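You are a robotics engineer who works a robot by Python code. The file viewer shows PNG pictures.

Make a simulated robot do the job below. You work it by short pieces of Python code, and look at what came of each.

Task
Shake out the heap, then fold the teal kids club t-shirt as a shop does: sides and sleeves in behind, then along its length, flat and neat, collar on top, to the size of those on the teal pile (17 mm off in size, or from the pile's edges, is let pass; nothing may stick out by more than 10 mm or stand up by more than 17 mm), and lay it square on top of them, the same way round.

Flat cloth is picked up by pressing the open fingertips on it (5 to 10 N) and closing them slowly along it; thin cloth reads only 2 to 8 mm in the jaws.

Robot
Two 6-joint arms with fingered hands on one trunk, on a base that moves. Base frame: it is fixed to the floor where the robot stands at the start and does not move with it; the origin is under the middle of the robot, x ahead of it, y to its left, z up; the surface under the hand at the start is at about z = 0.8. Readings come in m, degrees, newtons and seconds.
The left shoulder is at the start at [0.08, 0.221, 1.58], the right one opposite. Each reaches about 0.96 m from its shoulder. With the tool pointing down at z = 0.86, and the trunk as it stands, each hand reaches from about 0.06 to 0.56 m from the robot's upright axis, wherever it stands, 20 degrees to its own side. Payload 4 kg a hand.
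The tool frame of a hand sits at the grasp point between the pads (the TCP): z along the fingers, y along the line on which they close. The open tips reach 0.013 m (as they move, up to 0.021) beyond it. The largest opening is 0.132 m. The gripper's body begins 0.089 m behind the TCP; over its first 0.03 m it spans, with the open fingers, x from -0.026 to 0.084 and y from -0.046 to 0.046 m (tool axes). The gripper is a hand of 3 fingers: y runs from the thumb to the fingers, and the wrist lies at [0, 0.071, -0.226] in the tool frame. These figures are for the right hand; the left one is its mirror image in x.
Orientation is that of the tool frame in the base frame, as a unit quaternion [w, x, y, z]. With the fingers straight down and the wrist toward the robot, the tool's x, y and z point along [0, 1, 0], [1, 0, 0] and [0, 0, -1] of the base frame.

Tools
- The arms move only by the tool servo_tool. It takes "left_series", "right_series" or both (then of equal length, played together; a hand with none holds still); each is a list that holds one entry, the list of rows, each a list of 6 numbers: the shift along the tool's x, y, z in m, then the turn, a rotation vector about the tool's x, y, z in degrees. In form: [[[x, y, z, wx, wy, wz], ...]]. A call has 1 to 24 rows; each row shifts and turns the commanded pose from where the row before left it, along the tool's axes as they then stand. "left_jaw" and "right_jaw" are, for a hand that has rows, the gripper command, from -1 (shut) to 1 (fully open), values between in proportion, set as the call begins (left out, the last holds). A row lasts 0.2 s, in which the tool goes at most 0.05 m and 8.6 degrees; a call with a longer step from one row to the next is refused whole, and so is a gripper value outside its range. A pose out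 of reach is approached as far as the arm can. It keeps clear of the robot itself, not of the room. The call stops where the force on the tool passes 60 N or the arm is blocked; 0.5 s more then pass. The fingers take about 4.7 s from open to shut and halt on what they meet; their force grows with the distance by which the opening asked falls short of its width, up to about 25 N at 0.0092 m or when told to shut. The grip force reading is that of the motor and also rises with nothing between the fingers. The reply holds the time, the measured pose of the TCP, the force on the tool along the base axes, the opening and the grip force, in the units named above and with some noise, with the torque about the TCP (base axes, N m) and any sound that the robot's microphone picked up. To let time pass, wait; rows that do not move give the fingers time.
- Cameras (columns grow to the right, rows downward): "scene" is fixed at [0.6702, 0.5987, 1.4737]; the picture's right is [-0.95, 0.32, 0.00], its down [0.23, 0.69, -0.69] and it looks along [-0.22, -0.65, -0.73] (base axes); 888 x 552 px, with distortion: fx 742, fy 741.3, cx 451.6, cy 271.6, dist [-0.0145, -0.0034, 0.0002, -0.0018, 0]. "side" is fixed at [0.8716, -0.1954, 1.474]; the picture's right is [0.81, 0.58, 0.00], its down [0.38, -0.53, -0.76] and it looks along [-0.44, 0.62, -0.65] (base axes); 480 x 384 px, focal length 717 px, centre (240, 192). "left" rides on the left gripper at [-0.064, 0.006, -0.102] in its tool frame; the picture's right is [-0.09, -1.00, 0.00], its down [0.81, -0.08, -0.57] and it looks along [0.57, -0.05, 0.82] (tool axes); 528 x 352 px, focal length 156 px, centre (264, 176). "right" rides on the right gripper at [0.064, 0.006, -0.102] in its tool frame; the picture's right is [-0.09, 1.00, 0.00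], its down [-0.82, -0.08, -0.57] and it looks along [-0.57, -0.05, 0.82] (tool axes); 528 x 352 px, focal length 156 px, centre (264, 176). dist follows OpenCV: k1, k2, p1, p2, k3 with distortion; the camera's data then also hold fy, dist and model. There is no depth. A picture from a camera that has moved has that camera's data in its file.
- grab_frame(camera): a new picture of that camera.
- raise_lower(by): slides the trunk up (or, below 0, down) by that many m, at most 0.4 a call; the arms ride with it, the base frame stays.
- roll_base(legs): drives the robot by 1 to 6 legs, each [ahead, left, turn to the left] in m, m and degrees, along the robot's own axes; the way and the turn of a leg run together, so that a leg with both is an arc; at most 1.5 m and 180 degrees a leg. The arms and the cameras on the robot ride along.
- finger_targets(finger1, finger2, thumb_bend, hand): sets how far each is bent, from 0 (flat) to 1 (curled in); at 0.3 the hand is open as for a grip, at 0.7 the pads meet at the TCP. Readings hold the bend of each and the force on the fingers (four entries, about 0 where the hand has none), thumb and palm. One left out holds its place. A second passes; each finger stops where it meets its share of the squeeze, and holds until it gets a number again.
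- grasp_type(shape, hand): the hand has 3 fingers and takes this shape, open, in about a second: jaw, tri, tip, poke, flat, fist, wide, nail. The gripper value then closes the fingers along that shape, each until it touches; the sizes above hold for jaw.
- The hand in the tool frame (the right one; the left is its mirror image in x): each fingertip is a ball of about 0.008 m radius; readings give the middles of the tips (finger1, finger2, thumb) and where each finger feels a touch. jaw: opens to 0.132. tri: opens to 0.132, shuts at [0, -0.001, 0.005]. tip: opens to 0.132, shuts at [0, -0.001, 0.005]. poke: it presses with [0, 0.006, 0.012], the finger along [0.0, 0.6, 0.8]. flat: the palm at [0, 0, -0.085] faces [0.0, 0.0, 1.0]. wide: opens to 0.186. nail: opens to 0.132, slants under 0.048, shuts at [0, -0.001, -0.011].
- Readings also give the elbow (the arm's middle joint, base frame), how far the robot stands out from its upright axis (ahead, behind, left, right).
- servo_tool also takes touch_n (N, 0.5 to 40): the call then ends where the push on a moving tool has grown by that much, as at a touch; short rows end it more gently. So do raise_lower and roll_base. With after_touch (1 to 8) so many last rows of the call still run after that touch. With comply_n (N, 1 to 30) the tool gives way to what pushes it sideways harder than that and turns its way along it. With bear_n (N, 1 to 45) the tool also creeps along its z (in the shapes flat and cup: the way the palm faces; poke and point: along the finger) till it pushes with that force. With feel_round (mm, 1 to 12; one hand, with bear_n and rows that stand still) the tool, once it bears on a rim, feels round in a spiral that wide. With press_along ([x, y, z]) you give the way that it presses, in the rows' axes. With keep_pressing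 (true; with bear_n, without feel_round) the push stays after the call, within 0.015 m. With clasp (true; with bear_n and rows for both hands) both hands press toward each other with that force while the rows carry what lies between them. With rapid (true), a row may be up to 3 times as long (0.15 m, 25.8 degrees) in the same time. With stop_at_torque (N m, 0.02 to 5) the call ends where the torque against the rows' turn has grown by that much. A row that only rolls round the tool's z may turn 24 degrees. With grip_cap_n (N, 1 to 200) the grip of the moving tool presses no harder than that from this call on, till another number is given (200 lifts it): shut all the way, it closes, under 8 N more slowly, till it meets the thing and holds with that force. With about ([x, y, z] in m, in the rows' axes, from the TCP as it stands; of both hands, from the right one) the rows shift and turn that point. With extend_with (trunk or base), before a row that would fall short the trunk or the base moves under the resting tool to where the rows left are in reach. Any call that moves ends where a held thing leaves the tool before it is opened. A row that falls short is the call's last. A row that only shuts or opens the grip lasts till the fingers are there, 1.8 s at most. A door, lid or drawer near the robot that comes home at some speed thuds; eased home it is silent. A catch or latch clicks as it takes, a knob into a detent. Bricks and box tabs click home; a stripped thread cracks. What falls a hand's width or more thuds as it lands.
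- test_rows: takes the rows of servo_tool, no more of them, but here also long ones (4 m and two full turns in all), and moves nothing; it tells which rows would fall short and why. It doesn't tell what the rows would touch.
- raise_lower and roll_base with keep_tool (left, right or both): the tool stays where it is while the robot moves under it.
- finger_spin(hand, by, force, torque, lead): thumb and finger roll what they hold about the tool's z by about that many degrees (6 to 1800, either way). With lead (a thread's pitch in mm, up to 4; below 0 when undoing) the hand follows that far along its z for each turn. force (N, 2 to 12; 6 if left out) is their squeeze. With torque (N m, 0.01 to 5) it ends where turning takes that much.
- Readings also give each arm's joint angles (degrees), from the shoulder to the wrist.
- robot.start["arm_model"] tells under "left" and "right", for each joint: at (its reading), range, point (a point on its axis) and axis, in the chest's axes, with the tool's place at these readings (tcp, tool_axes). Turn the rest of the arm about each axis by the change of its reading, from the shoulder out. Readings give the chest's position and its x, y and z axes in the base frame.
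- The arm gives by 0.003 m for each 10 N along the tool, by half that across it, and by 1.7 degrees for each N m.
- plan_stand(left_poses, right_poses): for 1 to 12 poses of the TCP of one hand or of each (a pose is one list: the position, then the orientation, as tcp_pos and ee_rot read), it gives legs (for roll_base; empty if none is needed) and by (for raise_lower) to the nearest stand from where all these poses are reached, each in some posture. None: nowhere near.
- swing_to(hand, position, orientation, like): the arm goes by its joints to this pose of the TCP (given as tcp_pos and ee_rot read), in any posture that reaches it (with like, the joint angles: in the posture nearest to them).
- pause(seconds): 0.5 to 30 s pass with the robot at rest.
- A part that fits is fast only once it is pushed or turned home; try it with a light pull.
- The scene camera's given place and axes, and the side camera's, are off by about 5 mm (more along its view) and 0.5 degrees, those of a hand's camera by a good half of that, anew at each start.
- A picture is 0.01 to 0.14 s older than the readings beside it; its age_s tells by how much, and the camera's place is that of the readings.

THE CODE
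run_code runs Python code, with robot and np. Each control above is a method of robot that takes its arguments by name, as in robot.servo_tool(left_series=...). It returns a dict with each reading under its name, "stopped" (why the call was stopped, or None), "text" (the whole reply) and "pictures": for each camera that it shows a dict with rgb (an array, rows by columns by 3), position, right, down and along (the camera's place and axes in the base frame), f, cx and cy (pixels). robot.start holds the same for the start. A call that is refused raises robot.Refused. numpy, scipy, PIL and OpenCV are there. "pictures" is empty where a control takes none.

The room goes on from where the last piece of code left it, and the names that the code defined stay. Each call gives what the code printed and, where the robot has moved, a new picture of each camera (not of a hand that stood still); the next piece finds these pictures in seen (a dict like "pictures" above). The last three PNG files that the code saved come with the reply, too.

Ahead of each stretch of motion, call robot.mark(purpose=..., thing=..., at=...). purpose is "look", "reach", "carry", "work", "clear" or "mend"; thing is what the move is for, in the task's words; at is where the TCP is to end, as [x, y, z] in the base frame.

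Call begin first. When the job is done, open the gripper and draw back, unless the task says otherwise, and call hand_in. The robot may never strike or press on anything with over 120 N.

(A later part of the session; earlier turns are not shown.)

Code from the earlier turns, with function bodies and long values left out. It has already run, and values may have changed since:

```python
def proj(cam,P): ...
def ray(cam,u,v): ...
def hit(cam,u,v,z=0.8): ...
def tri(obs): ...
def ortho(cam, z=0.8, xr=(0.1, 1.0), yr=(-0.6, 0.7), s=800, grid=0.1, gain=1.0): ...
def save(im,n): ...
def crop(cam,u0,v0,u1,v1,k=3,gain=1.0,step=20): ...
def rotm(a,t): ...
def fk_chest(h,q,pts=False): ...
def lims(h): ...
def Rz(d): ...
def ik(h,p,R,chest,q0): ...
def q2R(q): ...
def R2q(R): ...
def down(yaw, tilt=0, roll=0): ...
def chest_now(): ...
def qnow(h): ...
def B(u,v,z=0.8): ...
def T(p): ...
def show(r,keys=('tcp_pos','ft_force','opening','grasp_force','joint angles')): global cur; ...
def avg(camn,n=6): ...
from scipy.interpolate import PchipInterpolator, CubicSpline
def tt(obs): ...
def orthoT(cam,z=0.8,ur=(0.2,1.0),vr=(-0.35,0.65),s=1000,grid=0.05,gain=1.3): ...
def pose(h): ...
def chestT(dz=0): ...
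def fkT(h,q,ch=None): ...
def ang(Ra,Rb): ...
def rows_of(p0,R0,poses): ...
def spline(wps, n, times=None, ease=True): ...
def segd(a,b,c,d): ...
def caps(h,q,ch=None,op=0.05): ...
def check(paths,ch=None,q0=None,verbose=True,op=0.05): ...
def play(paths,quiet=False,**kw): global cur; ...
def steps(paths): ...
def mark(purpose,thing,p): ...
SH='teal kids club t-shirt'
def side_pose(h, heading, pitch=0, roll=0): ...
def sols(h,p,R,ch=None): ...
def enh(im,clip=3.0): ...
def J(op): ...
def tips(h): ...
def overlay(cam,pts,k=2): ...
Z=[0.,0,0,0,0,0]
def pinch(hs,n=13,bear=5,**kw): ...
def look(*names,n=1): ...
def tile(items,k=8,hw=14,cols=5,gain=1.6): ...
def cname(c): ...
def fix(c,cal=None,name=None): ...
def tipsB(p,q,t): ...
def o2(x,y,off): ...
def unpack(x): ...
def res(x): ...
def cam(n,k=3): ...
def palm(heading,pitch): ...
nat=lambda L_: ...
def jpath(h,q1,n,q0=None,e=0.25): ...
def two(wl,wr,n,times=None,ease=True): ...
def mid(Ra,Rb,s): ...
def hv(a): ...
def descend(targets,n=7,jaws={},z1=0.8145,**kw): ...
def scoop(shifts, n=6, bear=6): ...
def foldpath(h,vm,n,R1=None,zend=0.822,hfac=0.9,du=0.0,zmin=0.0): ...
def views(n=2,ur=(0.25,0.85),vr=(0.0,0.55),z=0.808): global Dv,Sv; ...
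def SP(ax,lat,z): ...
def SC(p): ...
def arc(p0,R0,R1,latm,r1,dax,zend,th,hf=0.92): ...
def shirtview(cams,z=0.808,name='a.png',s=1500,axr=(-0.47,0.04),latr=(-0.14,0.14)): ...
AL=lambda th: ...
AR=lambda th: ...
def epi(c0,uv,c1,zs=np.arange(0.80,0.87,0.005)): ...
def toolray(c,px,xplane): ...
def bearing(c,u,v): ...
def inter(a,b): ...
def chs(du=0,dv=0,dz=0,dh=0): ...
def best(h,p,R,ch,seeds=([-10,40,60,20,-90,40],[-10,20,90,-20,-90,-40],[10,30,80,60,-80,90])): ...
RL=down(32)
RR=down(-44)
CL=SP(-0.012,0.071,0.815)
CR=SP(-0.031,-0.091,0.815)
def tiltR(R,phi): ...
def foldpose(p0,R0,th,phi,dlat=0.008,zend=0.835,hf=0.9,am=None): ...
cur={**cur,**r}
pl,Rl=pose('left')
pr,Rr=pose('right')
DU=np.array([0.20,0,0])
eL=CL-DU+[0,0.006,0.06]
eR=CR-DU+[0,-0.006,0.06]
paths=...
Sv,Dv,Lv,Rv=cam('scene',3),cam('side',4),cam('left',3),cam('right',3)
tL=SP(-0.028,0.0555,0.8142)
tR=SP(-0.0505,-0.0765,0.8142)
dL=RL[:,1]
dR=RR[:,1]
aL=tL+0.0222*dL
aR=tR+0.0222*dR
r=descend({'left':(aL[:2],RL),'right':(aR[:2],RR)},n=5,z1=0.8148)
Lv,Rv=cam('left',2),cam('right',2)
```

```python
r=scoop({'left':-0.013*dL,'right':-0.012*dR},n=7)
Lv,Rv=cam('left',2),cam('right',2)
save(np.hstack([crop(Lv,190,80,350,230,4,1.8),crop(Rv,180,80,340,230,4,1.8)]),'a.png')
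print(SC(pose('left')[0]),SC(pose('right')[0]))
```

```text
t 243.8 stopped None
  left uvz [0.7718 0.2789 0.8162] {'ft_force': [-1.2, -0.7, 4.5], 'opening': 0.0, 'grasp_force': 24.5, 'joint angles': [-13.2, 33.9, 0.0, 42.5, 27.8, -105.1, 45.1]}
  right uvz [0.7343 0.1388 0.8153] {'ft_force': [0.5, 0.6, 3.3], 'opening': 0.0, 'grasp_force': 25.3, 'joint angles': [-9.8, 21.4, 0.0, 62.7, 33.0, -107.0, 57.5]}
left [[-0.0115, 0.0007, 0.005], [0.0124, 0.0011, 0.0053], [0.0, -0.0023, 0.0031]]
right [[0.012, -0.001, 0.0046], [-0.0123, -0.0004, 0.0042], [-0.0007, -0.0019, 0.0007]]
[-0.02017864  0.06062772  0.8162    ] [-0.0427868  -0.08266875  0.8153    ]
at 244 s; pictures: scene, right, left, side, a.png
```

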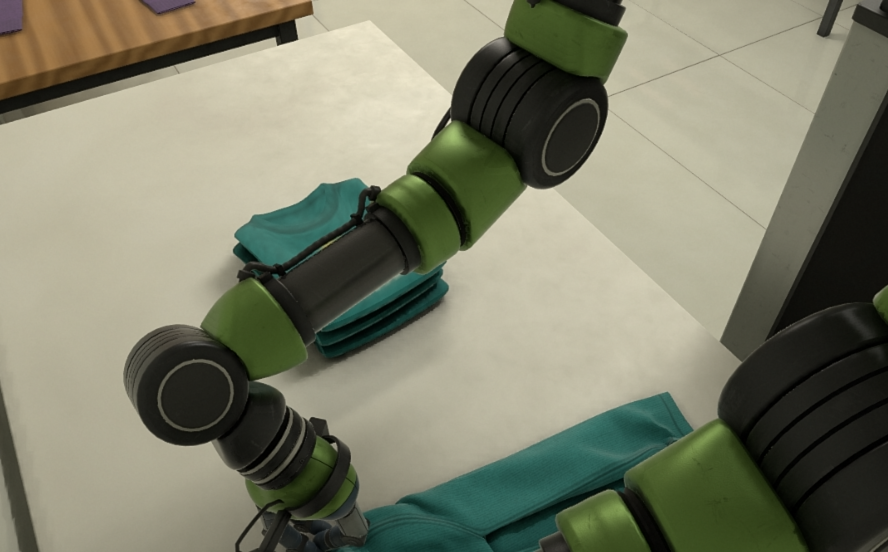

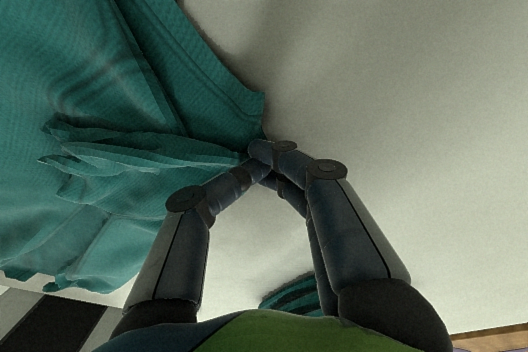

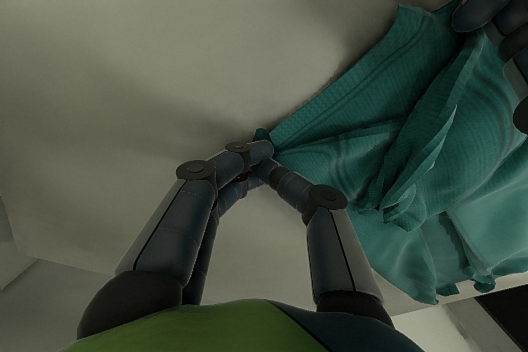

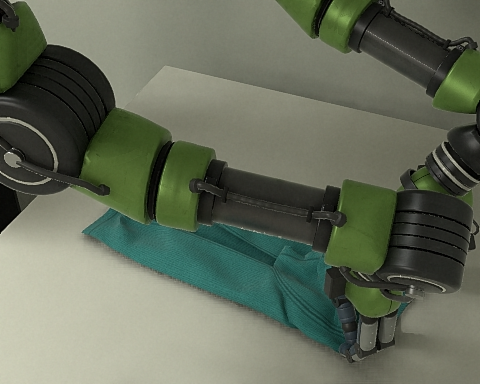

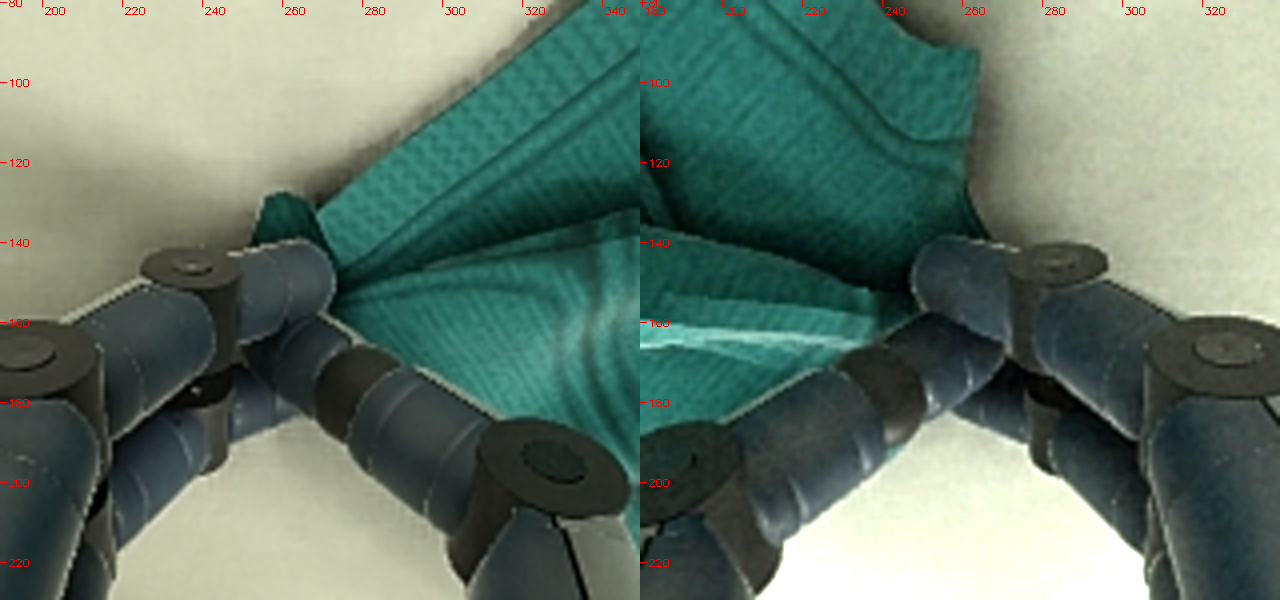

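```python
G={h:pose(h) for h in ('left','right')}
phi=PchipInterpolator([0,15,30,45,60,75,90,135,180],[0,10,21,31,38,44,48,55,55])
def fpath(ths,**kw): return {h:[foldpose(*G[h],t,float(phi(t)),**kw) for t in ths] for h in G}
mark('work',SH,foldpose(*G['left'],180,55)[0])
paths=fpath([3,8,14,20,25]); steps(paths); check(paths,op=0.0)
r=play(paths)
```

```text
left 5 max step 0.0206 4.32
right 5 max step 0.0185 4.32
left maxerr 0.0000 at 2 qmin [ -14.   15.   47.   27. -112.   46.] qmax [ -13.   32.   86.   28. -106.   50.] maxdq 10.8 end [ -14.   15.   86.   27. -112.   50.]
right maxerr 0.0000 at 4 qmin [ -13.    8.   66.   29. -108.   58.] qmax [ -10.   20.   95.   33. -107.   61.] maxdq 8.1 end [ -13.    8.   95.   29. -107.   61.]
arm gap [0.01 4.   4.   4.  ]
t 245.6 stopped None
  left uvz [0.7512 0.283  0.8982] {'ft_force': [-0.5, -0.1, 0.3], 'opening': 0.0, 'grasp_force': 3.1, 'joint angles': [-14.2, 14.6, 0.0, 87.4, 27.3, -111.8, 49.9]}
  right uvz [0.7169 0.1418 0.8893] {'ft_force': [0.4, 0.8, 0.8], 'opening': 0.0, 'grasp_force': 2.4, 'joint angles': [-13.4, 7.2, 0.0, 95.6, 28.5, -107.3, 61.7]}
  err left [-0.0011  0.001  -0.0006] 0.3
  err right [-0.0001  0.0001 -0.0001] 0.3
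at 246 s; pictures: scene, right, left, side
```

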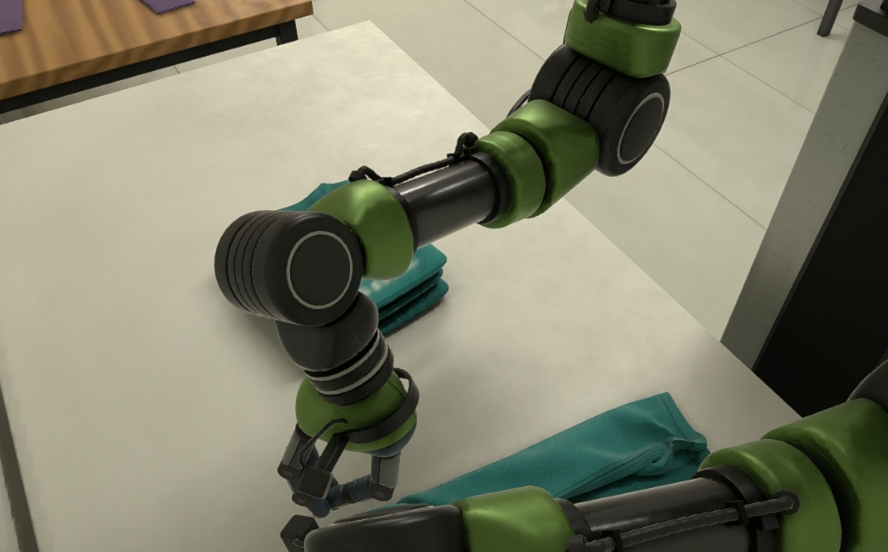

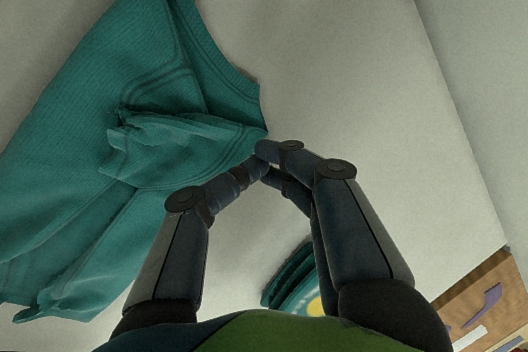

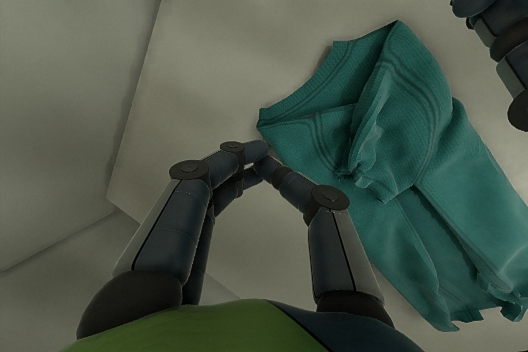

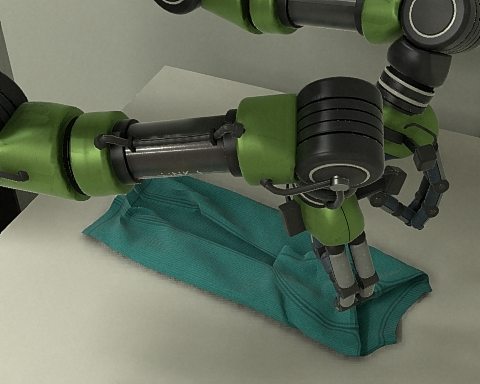

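```python
Sv,Dv,Lv,Rv=cam('scene',3),cam('side',4),cam('left',3),cam('right',3)
shirtview([Dv,Lv,Rv],0.808,'a.png',2200,(-0.16,0.04),(-0.12,0.11))
shirtview([Dv,Sv],0.808,'b.png',1500)
```

```text
at 246 s; pictures: a.png, b.png
```

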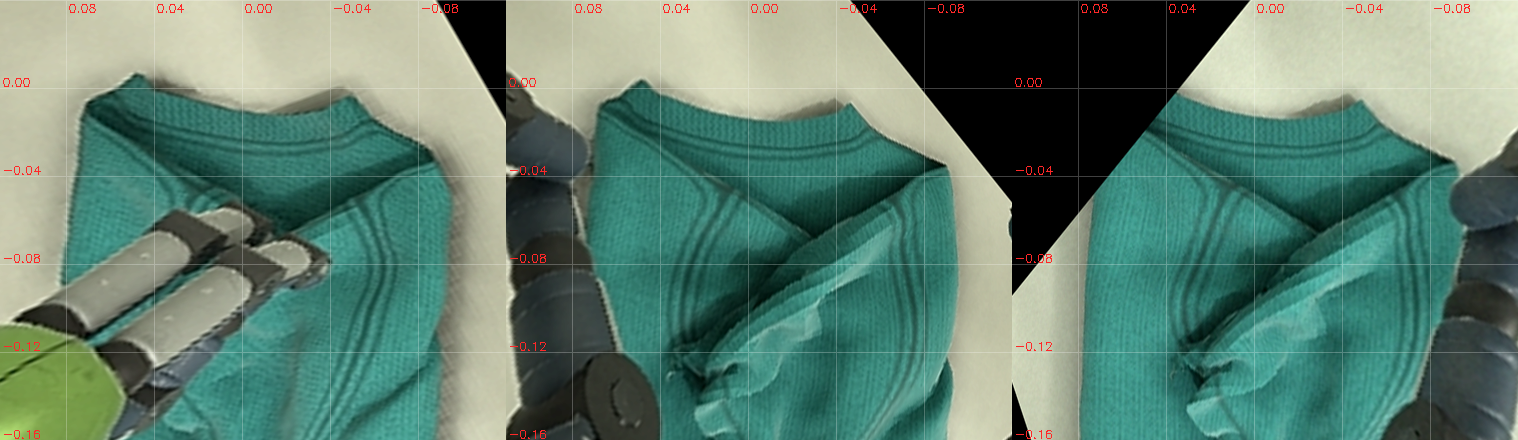

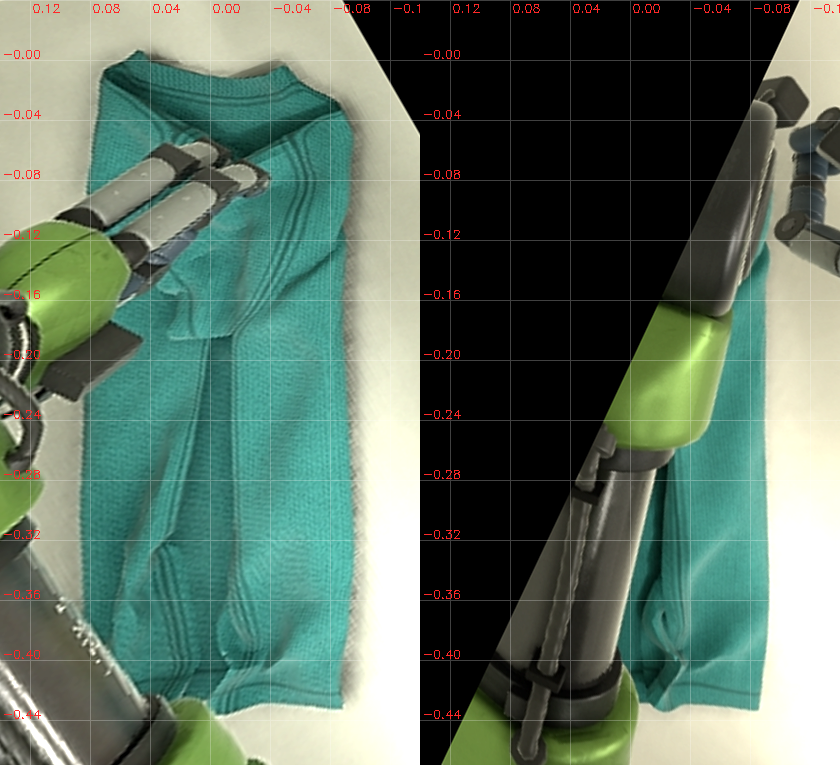

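```python
def gap(pl,Rl,pr,Rr,op=0.0,q0=None):
    ql,el=ik('left',pl,Rl,chestT(),qnow('left') if q0 is None else q0[0]); qr,er=ik('right',pr,Rr,chestT(),qnow('right') if q0 is None else q0[1])
    cl_,cr_=caps('left',ql,None,op),caps('right',qr,None,op)
    g=min((round(segd(a,b,c,d)-r-s,3),j,k) for j,(a,b,r) in enumerate(cl_) for k,(c,d,s) in enumerate(cr_))
    return g,ql.round(),round(el,4),qr.round(),round(er,4)
tL=SP(-0.034,0.046,0.815); tR=SP(-0.060,-0.067,0.815)
for yl,yr,tl,tr in [(32,-44,-3,-3),(32,-44,-8,-15),(32,-44,-12,-20),(38,-50,-8,-15),(38,-50,-10,-18),(44,-50,-10,-15),(44,-56,-8,-12)]:
    A,B_=down(yl,tl),down(yr,tr)
    print(yl,yr,tl,tr,*gap(tL+0.005*hv(yl),A,tR+0.005*hv(yr),B_))
save(crop(Sv,260,420,420,552,6,1.6),'a.png')
```

```text
32 -44 -3 -3 (np.float64(-0.001), 4, 4) [ -13.   36.   37.   30. -105.   44.] 0.0 [ -11.   22.   60.   36. -107.   58.] 0.0
32 -44 -8 -15 (np.float64(0.009), 4, 4) [ -12.   46.   17.   31. -100.   39.] 0.0 [  -7.   30.   44.   43. -110.   53.] 0.0
32 -44 -12 -20 (np.float64(0.017), 4, 4) [ -11.   48.   12.   33. -100.   36.] 0.0081 [  -5.   35.   34.   45. -109.   49.] 0.0
38 -50 -8 -15 (np.float64(0.023), 4, 4) [ -11.   40.   28.   35. -102.   46.] 0.0 [  -6.   27.   49.   46. -108.   58.] 0.0
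38 -50 -10 -18 (np.float64(0.029), 4, 4) [ -11.   45.   19.   35. -100.   43.] 0.0 [  -5.   29.   44.   47. -108.   56.] 0.0
44 -50 -10 -15 (np.float64(0.034), 4, 4) [ -10.   39.   30.   39. -101.   50.] 0.0 [  -6.   27.   49.   46. -108.   58.] 0.0
44 -56 -8 -12 (np.float64(0.035), 4, 4) [ -11.   37.   35.   38. -102.   52.] 0.0 [  -6.   23.   57.   46. -104.   64.] 0.0
at 246 s; pictures: a.png
```

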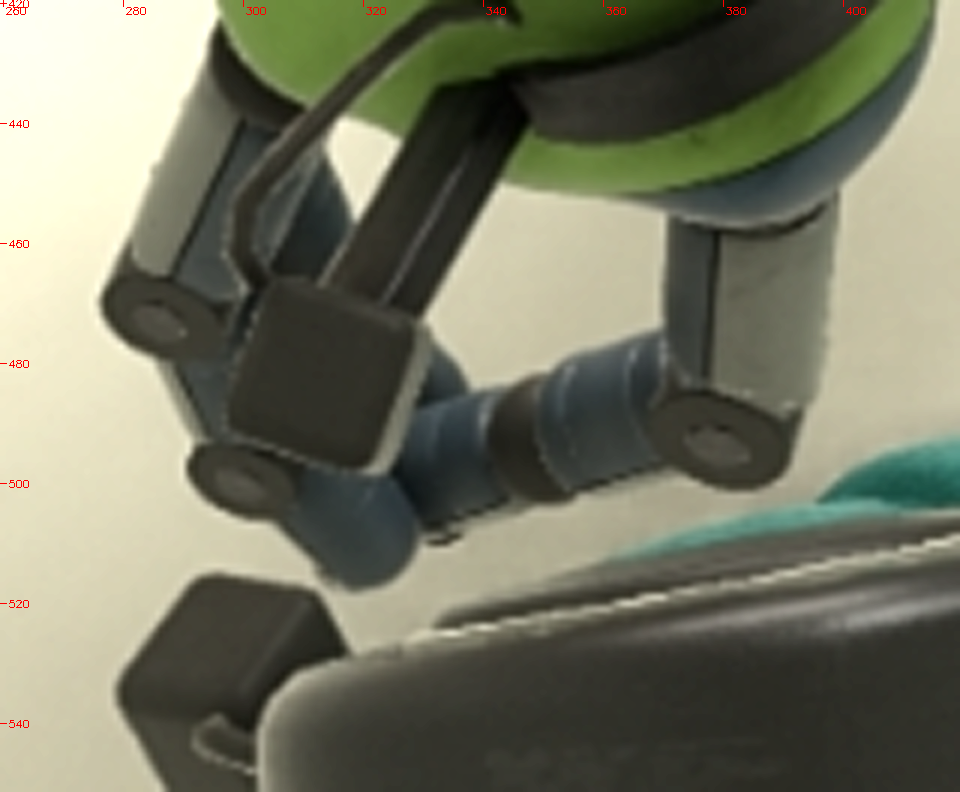

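```python
RL=down(38,-3); RR=down(-50,-3); dL=hv(38); dR=hv(-50)
aL=tL+0.023*dL; aR=tR+0.023*dR
print(gap(tL+0.006*dL,RL,tR+0.006*dR,RR))
mark('mend','shoulders of the '+SH,aL)
r=descend({'left':(aL[:2],RL),'right':(aR[:2],RR)},n=6,jaws={'left':0.029,'right':0.029},z1=0.8137)
Lv,Rv=cam('left',2),cam('right',2)
save(np.hstack([crop(Lv,190,80,350,230,4,1.8),crop(Rv,180,80,340,230,4,1.8)]),'a.png')
print(r['left_fingertips'],r['right_fingertips'])
```

```text
((np.float64(0.009), 4, 4), array([ -13.,   34.,   40.,   33., -103.,   49.]), np.float64(0.0), array([ -10.,   21.,   62.,   38., -104.,   63.]), np.float64(0.0))
left 8 max step 0.0167 5.22
right 8 max step 0.0133 5.16
left maxerr 0.0000 at 6 qmin [ -13.   20.   33.   29. -112.   47.] qmax [ -11.   38.   78.   33. -101.   52.] maxdq 12.7 end [ -11.   38.   33.   32. -101.   47.]
right maxerr 0.0000 at 5 qmin [ -12.   11.   60.   31. -109.   61.] qmax [  -8.   23.   88.   38. -105.   65.] maxdq 7.9 end [  -8.   23.   60.   37. -105.   61.]
arm gap [0.014 0.    4.    4.   ]
t 248.7 stopped None
  left uvz [0.774  0.2798 0.8153] {'ft_force': [-2.4, -1.1, 8.6], 'opening': 0.0283, 'grasp_force': 0.0, 'joint angles': [-11.6, 37.0, 0.0, 35.9, 31.8, -102.7, 47.3]}
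  right uvz [0.7334 0.1383 0.8155] {'ft_force': [-0.7, -0.2, 5.6], 'opening': 0.0301, 'grasp_force': 0.0, 'joint angles': [-8.2, 21.4, 0.0, 61.8, 37.3, -105.1, 61.8]}
  err left [-0.0006 -0.0002  0.0016] 0.6
  err right [-0.0002 -0.0002  0.0018] 0.3
left [0.7, 0.4, 0.1, 0.0, 0.1, 0.0] [[-0.0114, 0.0222, 0.0151], [0.0103, 0.0212, 0.0144], None]
right [0.2, 2.4, 0.1, 0.1, 0.0, 0.1] [None, [-0.0127, 0.021, 0.0149], None]
[[-0.0125, 0.0227, 0.005], [0.013, 0.0207, 0.0048], [0.0002, -0.0246, 0.0034]] [[0.0124, 0.023, 0.0049], [-0.0125, 0.0221, 0.0051], [0.0009, -0.0237, 0.0039]]
at 249 s; pictures: scene, right, left, side, a.png
```

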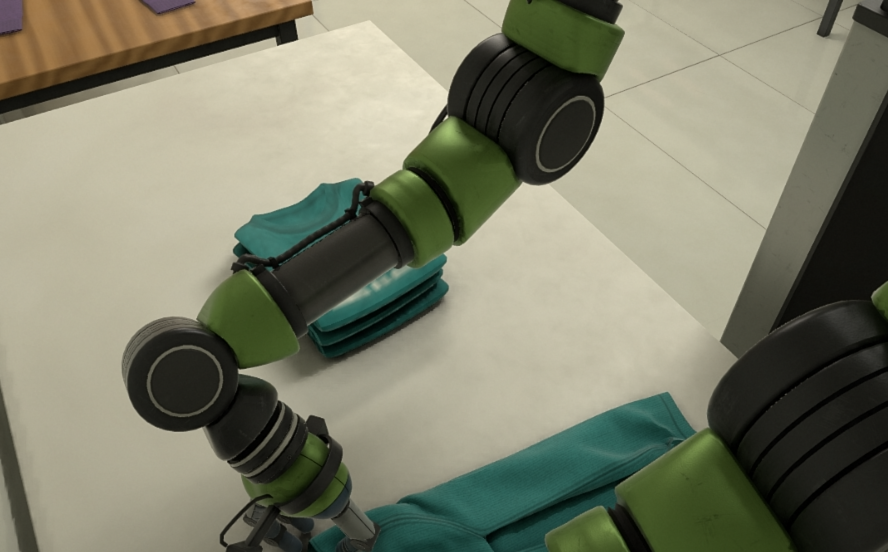

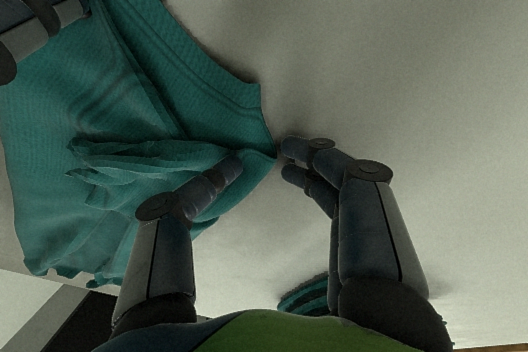

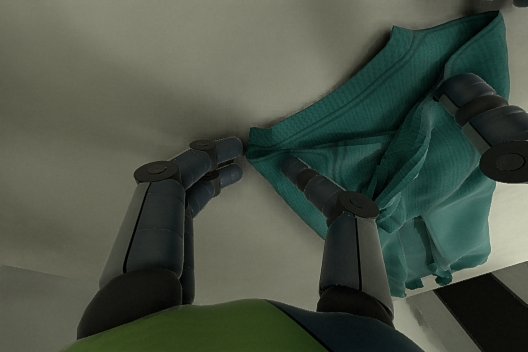

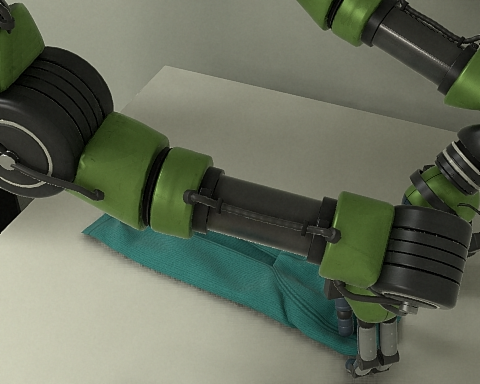

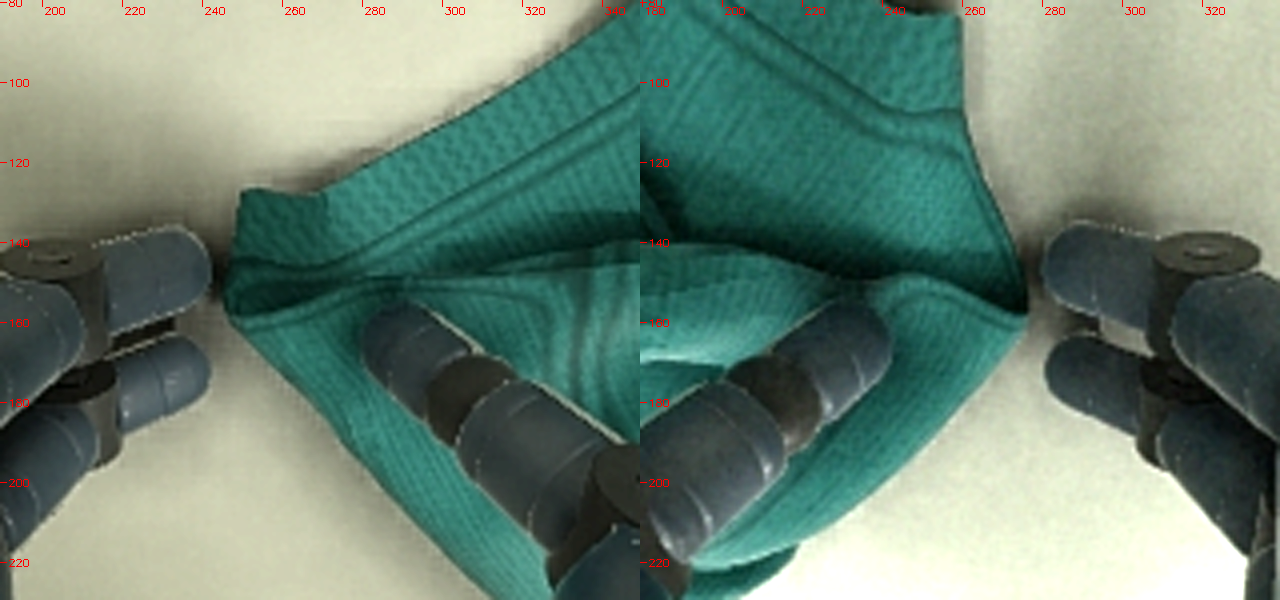

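```python
def scoop2(shifts,m=6,n=9,bear=7,**kw):
    ser={}
    for h,d in shifts.items():
        p,R=pose(h); s=R.T@np.array(d,float)/m
        ser[h+'_series']=[[[float(s[0]),float(s[1]),float(s[2]),0.,0.,0.]]*m+[Z]*(n-m)]; ser[h+'_jaw']=-1
    r=robot.servo_tool(**ser,bear_n=bear,**kw); show(r)
    for h in shifts: print(h,r[h+'_fingertips'],r[h+'_finger forces'])
    return r
r=scoop2({'left':-0.016*dL,'right':-0.016*dR})
Lv,Rv=cam('left',2),cam('right',2)
save(np.hstack([crop(Lv,190,80,350,230,4,1.8),crop(Rv,180,80,340,230,4,1.8)]),'a.png')
print(SC(pose('left')[0]),SC(pose('right')[0]))
```

```text
t 251.1 stopped None
  left uvz [0.7617 0.2697 0.8146] {'ft_force': [-0.8, -0.8, 6.2], 'opening': 0.001, 'grasp_force': 24.7, 'joint angles': [-12.9, 33.6, 0.0, 41.9, 32.6, -104.1, 49.8]}
  right uvz [0.7233 0.151  0.816 ] {'ft_force': [0.4, 0.5, 5.3], 'opening': 0.0, 'grasp_force': 25.2, 'joint angles': [-9.7, 19.8, 0.0, 64.5, 38.0, -104.8, 63.6]}
left [[-0.0116, 0.0016, 0.0053], [0.0122, 0.001, 0.0041], [0.0005, -0.0113, 0.0018]] [0.0, 0.0, 0.1, 0.0, 0.0, 0.1]
right [[0.0126, 0.0044, 0.0044], [-0.012, 0.007, 0.0061], [-0.0005, -0.0064, 0.0035]] [0.0, 0.0, 0.0, 0.1, 0.0, 0.0]
[-0.02923122  0.05044584  0.8146    ] [-0.05497221 -0.07168851  0.816     ]
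at 251 s; pictures: scene, right, left, side, a.png
```

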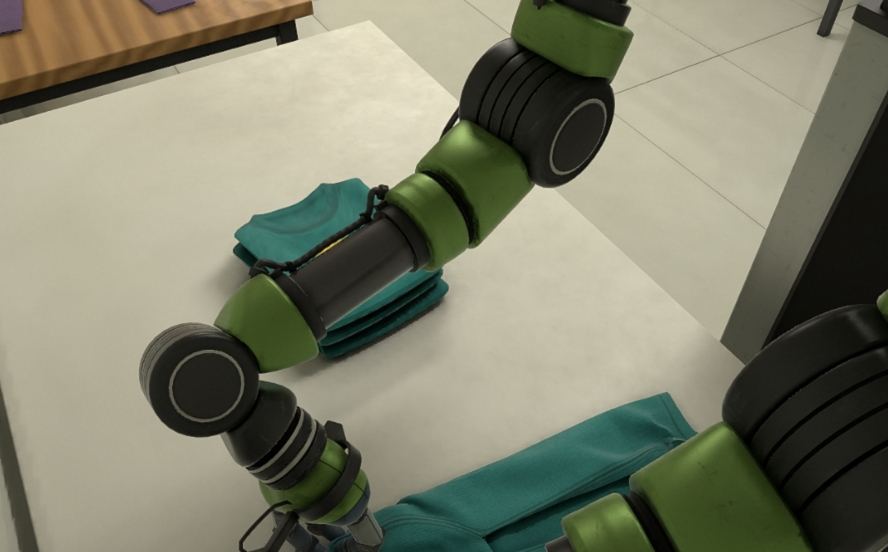

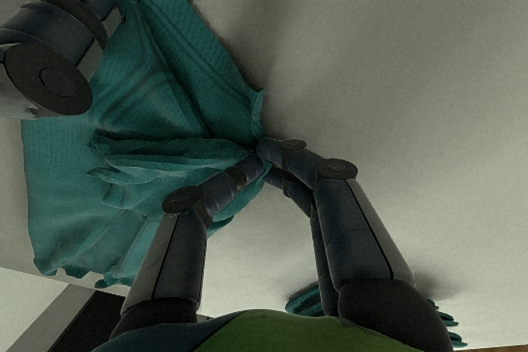

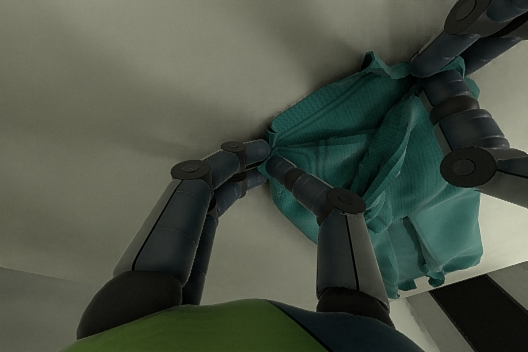

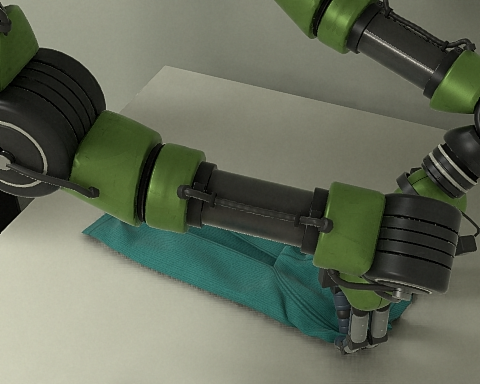

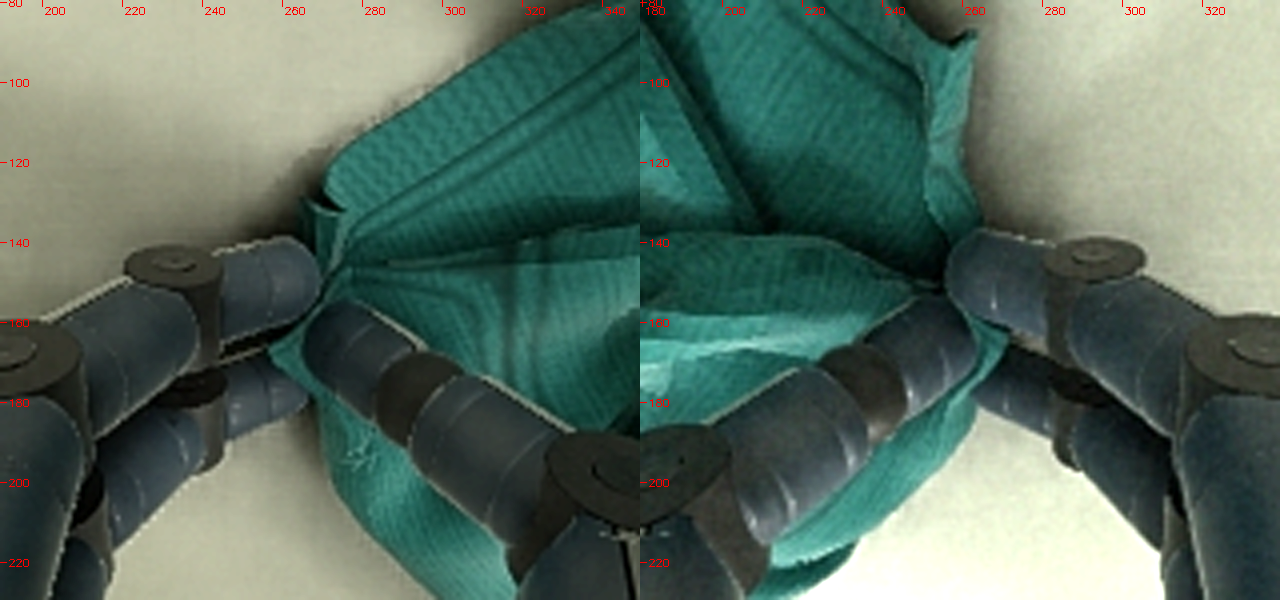

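```python
G={h:pose(h) for h in ('left','right')}
# lean the hands a little outward as they rise, for room between the cameras
def fp(h,t,**kw):
    R0=G[h][1]@rotm([1,0,0],np.radians(6*min(t/25,1)))
    return foldpose(G[h][0],R0,t,float(phi(t)),**kw)
def fpath(ths,**kw): return {h:[fp(h,t,**kw) for t in ths] for h in G}
mark('work',SH,fp('left',180)[0])
paths=fpath([3,8,14,20,26,30]); steps(paths); check(paths,op=0.0)
r=play(paths); print(r['left_fingertips'],r['right_fingertips'])
```

```text
left 6 max step 0.0199 3.71
right 6 max step 0.0174 3.72
left maxerr 0.0000 at 0 qmin [ -13.   14.   46.   33. -113.   50.] qmax [ -12.   32.   88.   37. -105.   54.] maxdq 9.7 end [ -12.   14.   88.   36. -113.   54.]
right maxerr 0.0000 at 1 qmin [ -11.    5.   67.   37. -107.   64.] qmax [ -10.   19.   98.   39. -105.   65.] maxdq 7.0 end [ -11.    5.   98.   37. -106.   65.]
arm gap [0.011 0.    4.    4.   ]
t 253.6 stopped None
  left uvz [0.734  0.274  0.9076] {'ft_force': [0.1, -0.1, 0.2], 'opening': 0.0003, 'grasp_force': 25.0, 'joint angles': [-12.1, 13.6, 0.0, 89.1, 36.4, -113.4, 54.9]}
  right uvz [0.6995 0.1544 0.8965] {'ft_force': [1.2, 0.7, 0.0], 'opening': 0.0, 'grasp_force': 25.4, 'joint angles': [-11.1, 4.7, 0.0, 98.6, 37.6, -106.1, 65.4]}
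  err left [-0.001   0.0001 -0.001 ] 0.4
  err right [-0.0006 -0.0004 -0.0017] 0.2
[[-0.0116, 0.0016, 0.0053], [0.0122, 0.001, 0.0041], [-0.0001, -0.0111, 0.0016]] [[0.0116, 0.0044, 0.0053], [-0.012, 0.007, 0.0061], [-0.0005, -0.0064, 0.0035]]
at 254 s; pictures: scene, right, left, side
```

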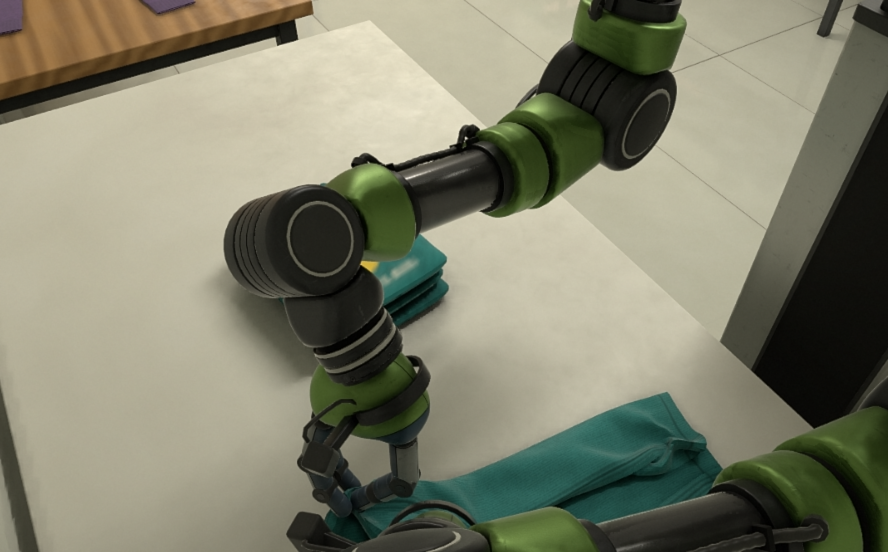

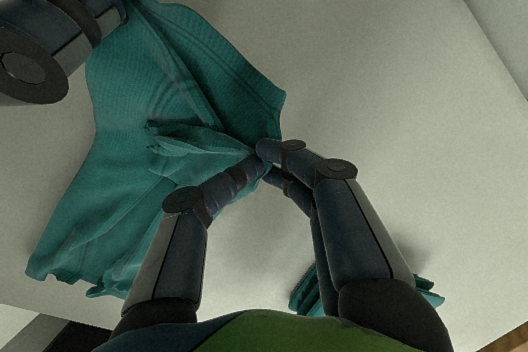

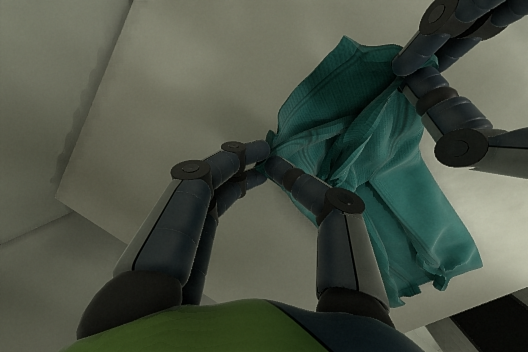

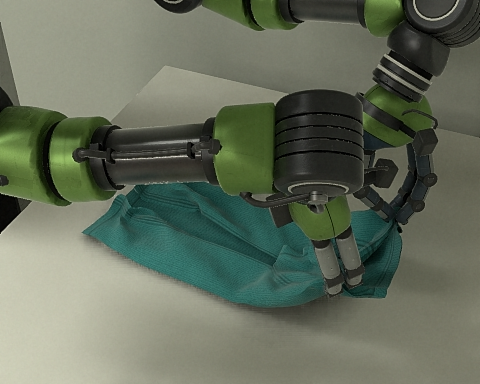

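```python
Sv,Dv,Lv,Rv=cam('scene',3),cam('side',4),cam('left',3),cam('right',3)
save(np.vstack([crop(Lv,230,0,500,230,4,2.0),crop(Rv,60,0,330,200,4,1.8)]),'a.png')
save(np.hstack([crop(Dv,230,170,430,340,4,1.7),crop(Sv,300,382,500,552,4,1.6)]),'b.png')
```

```text
at 254 s; pictures: a.png, b.png
```

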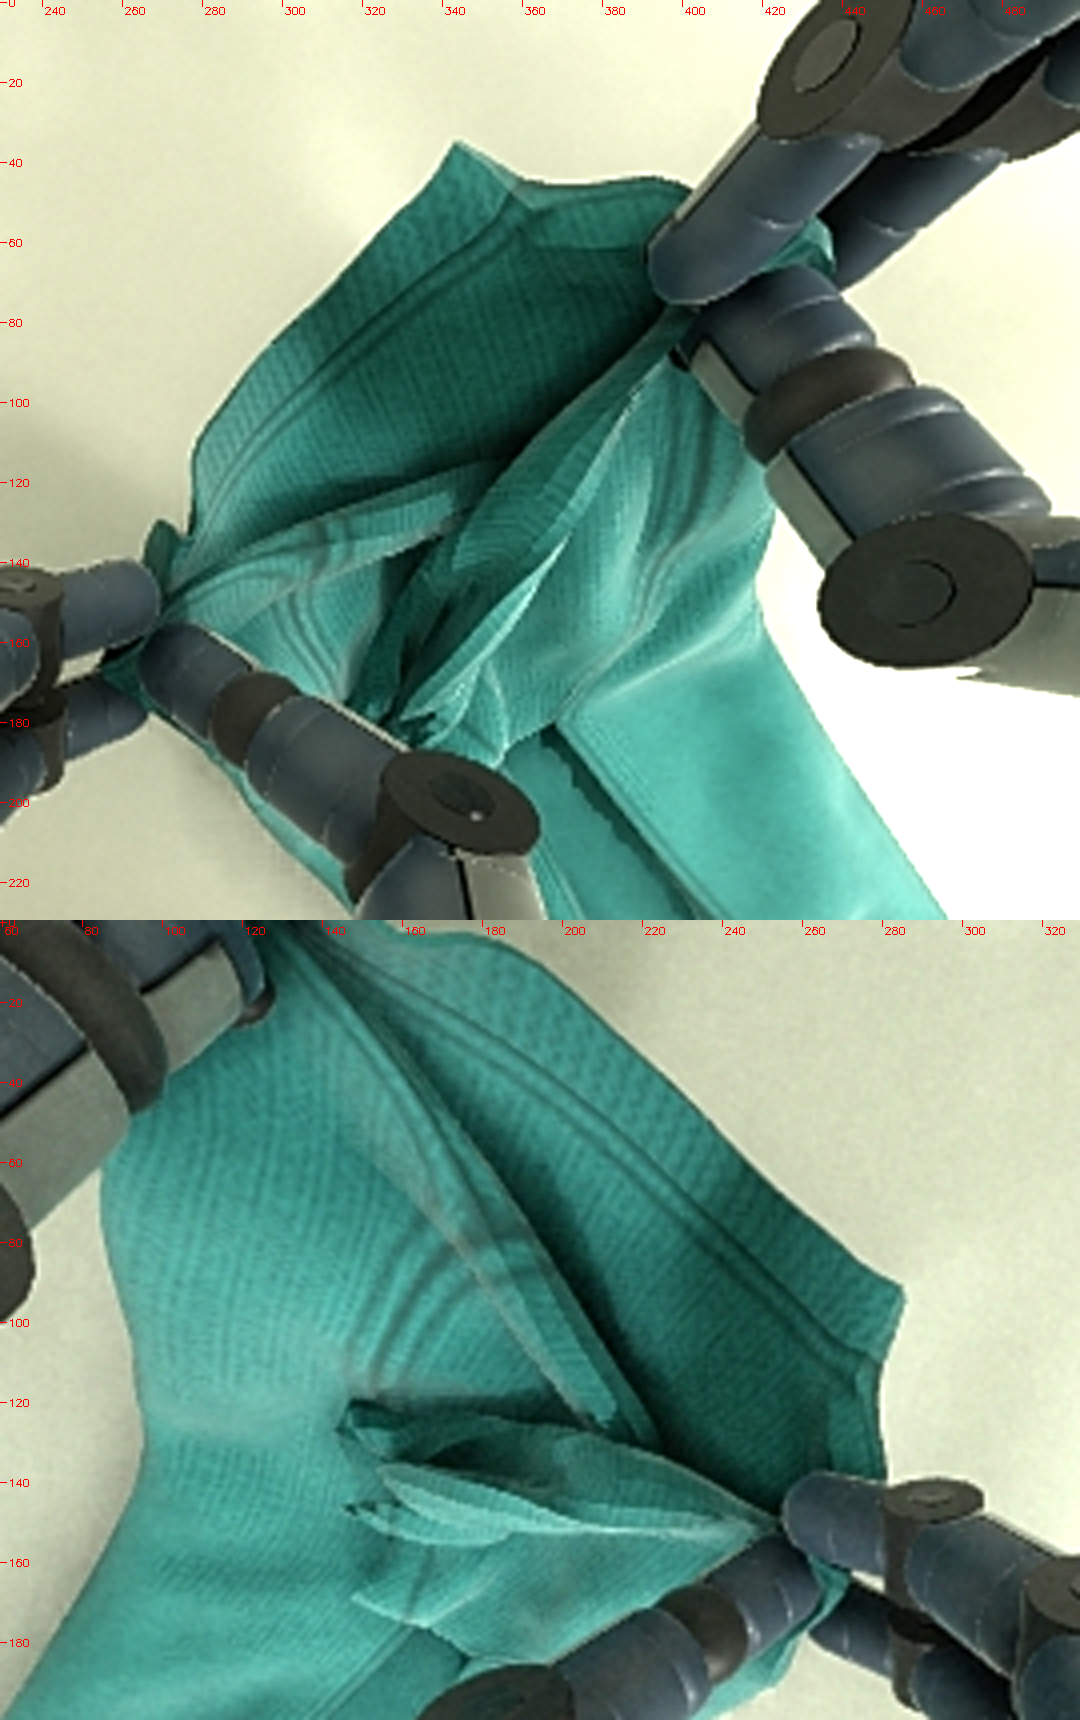

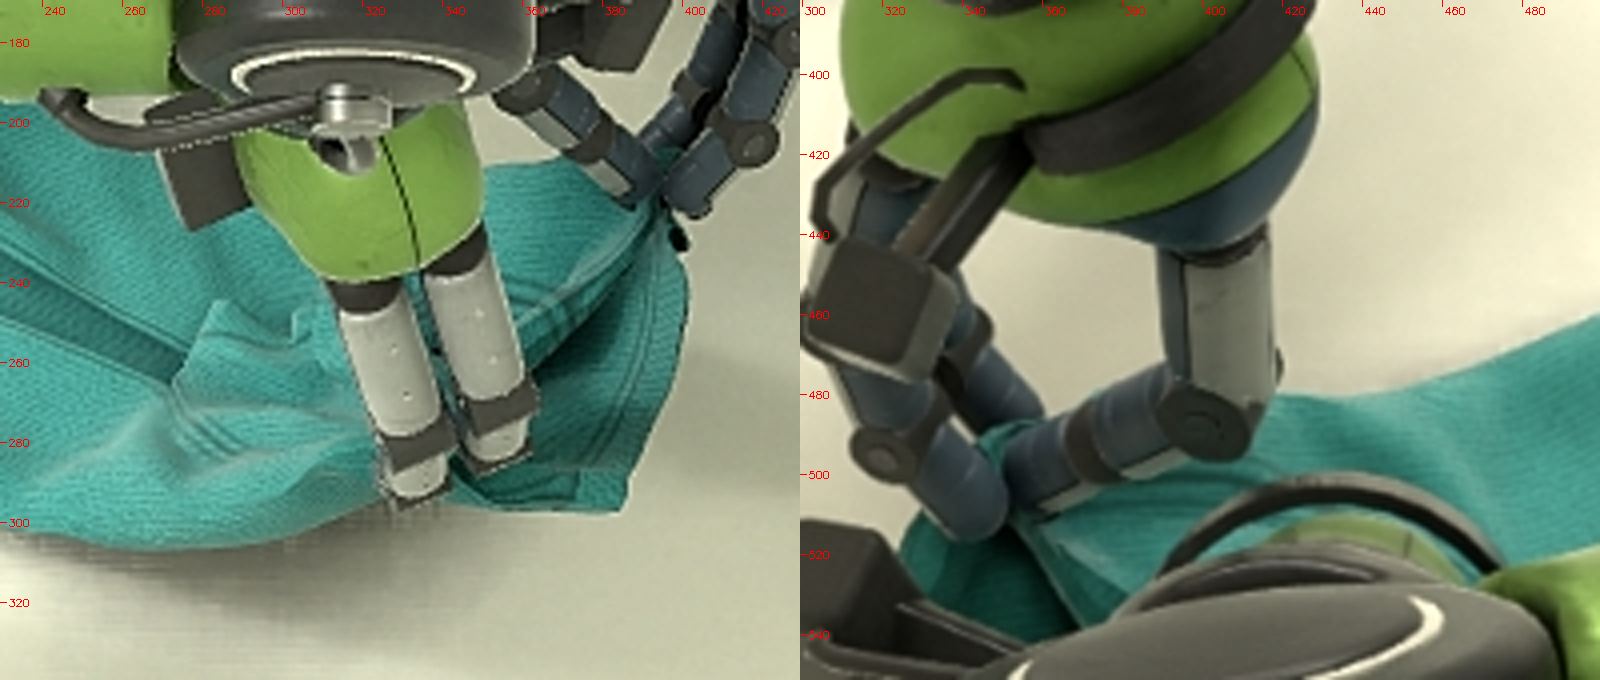

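```python
def S3(*o):
    P,e=tt(o); return SC(P).round(4),[round(float(np.linalg.norm(a)),1) for a in e]
print('R neck tip',S3((Lv,343.5,35),(Rv,285,93),(Dv,385.5,297.5)))
print('R collar seam',S3((Lv,358,46),(Rv,279,111),(Dv,372,297)))
print('L collar bend',S3((Lv,279,110),(Rv,187,6)),S3((Lv,279,110),(Dv,401,243)))
print('underarm R',S3((Lv,368,180),(Rv,176,184),(Dv,272,266)))
for h in G: p,R=pose(h); print(h,SC(p).round(4),SC(p+R@[0,-0.002,0.005]).round(4))
```

```text
R neck tip (array([-0.0263, -0.0523,  0.8756]), [1.7, 0.9, 0.9])
R collar seam (array([-0.0392, -0.0576,  0.874 ]), [1.8, 1.2, 0.3])
L collar bend (array([-0.0362,  0.0157,  0.899 ]), [0.6, 0.8]) (array([-0.0356,  0.0156,  0.8967]), [0.1, 0.1])
underarm R (array([-0.18  , -0.0214,  0.8163]), [0.6, 1.1, 0.6])
left [-0.0573  0.0518  0.9076] [-0.0575  0.0499  0.9026]
right [-0.079  -0.0708  0.8965] [-0.0792 -0.0688  0.8915]
at 254 s; pictures: none, as the robot has not moved
```

```python
E={'left':SP(-0.016,0.0665,0.812),'right':SP(-0.042,-0.0865,0.812)}
def fp(h,t,e=None,**kw):
    R0=G[h][1]@rotm([1,0,0],np.radians(6*min(t/25,1)))
    w=np.clip((t-30)/45,0,1); w=w*w*(3-2*w)
    return foldpose(G[h][0]*(1-w)+(e or E)[h]*w,R0,t,float(phi(t)),**kw)
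ths=[33,38,44,51,58,65,72,79,85,89]
paths=fpath(ths); steps(paths); check(paths,op=0.0)
```

```text
left 10 max step 0.0262 3.81
right 10 max step 0.0231 3.81
left maxerr 0.0000 at 1 qmin [ -13.  -25.   92.   31. -113.   47.] qmax [ -12.   12.  141.   36. -103.   54.] maxdq 7.1 end [ -13.  -25.  141.   31. -103.   47.]
right maxerr 0.0000 at 2 qmin [ -32.  -29.  101.   20. -105.   65.] qmax [-12.   4. 140.  37. -85.  71.] maxdq 5.9 end [-32. -29. 140.  20. -85.  71.]
arm gap [0.022 0.    4.    4.   ]
at 254 s; pictures: none, as the robot has not moved
```

```python
paths=fpath([33,38,44,51,58,65,71,76,78]); r=play(paths); print(r['left_fingertips'],r['right_fingertips'])
def edgeR(h,pitch,toe=22,head=-6):
    # hands side by side, toed in; whole pair pitched about the lateral axis
    s=1 if h=='left' else -1
    return rotm(hv(head+90),np.radians(pitch))@palm(head-s*toe,0)
for du,dz in [(-0.36,0),(-0.42,0),(-0.42,-0.12),(-0.48,-0.12),(-0.48,-0.22)]:
    print(du,dz)
    for h,v in (('left',0.325),('right',0.20)):
        q=qnow(h); row=[]
        for nm,(p,R) in [('78',fp(h,78)),('120',fp(h,120)),('180',fp(h,180)),('edge',(np.array([0.22,v,0.80]),edgeR(h,28))),('pre',(np.array([0.14,v,0.82]),edgeR(h,28)))]:
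            for it in range(2): q,e=ik(h,p,R,chs(du,0,dz),q if nm!='78' else np.array([-10,20,80,30,-60,50.]))
            row.append('%s %s%s'%(nm,q.round().astype(int),'!' if e>0.002 else ''))
        print('  ',h[0],' '.join(row))
```

```text
t 256.7 stopped None
  left uvz [0.6073 0.3056 1.0105] {'ft_force': [0.9, -0.4, -0.1], 'opening': 0.0002, 'grasp_force': 24.7, 'joint angles': [-12.7, -16.3, 0.0, 135.7, 32.4, -107.9, 49.8]}
  right uvz [0.5866 0.1543 0.9877] {'ft_force': [1.5, 0.6, -0.5], 'opening': 0.0, 'grasp_force': 24.9, 'joint angles': [-24.5, -22.4, 0.0, 135.9, 24.1, -91.5, 67.5]}
  err left [-0.0006  0.0001 -0.0003] 0.2
  err right [ 0.      0.0004 -0.0002] 0.3
[[-0.0116, 0.0016, 0.0053], [0.0122, 0.001, 0.0041], [-0.0001, -0.0111, 0.0016]] [[0.0116, 0.0044, 0.0053], [-0.012, 0.007, 0.0061], [-0.0005, -0.0064, 0.0035]]
-0.36 0
   l 78 [ -5  39  62  32 -96  34] 120 [ -5   9 103  32 -98  35] 180 [ -3  -9  96  33 -76  19] edge [ -5 -29 100  21 -54 -29] pre [-10 -41 109  21 -49 -25]
   r 78 [ -9  32  71  29 -88  49] 120 [-15   7 102  24 -84  53] 180 [-22  -7  94  24 -60  49] edge [-43 -25  98  -5 -48  35] pre [-65 -32 106 -16 -52  61]
-0.42 0
   l 78 [ -5  55  32  32 -84  26] 120 [ -4  18  91  32 -96  32] 180 [ -3   0  87  33 -76  19] edge [ -4 -20  95  21 -58 -29] pre [ -6 -33 106  21 -55 -27]
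   r 78 [ -8  44  49  30 -81  44] 120 [-13  15  91  25 -82  50] 180 [-18   1  85  26 -61  46] edge [-33 -18  93   1 -50  22] pre [-47 -28 103  -7 -51  40]
-0.42 -0.12
   l 78 [  -5   56   51   32 -101   37] 120 [  -4   25  102   35 -111   43] 180 [ -3   0 107  32 -93  30] edge [ -4 -24 118  18 -76 -22] pre [ -6 -37 129  18 -73 -21]
   r 78 [ -8  47  64  30 -96  53] 120 [-13  21 103  25 -99  58] 180 [-18   1 105  23 -80  54] edge [-33 -21 116   1 -69  22] pre [-47 -31 126  -6 -70  37]
-0.48 -0.12
   l 78 [ -5  75  12  32 -82  26]! 120 [ -2  78   2  34 -95  17]! 180 [  4  59   2  41 -89  -5]! edge [  16   36    2   63  -69 -103]! pre [  22   26    2   76  -74 -124]!
   r 78 [ -7  61  36  30 -84  45] 120 [-12  29  90  26 -95  55] 180 [-16  10  95  24 -79  51] edge [-27 -13 110   4 -71  15] pre [-36 -24 121   0 -72  25]
-0.48 -0.22
   l 78 [ -5  83  12  32 -90  30]! 120 [  -2   87    2   33 -104   24]! 180 [   2   70    2   37 -103    7]! edge [ 14  49   2  46 -90 -88]! pre [  20   39    2   57  -93 -109]!
   r 78 [ -7  65  44  30 -95  51] 120 [ -12   37   95   27 -107   60] 180 [-16  14 106  24 -93  58] edge [-27 -11 125   4 -89  16] pre [-36 -21 136   0 -90  25]
at 257 s; pictures: scene, right, left, side
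```

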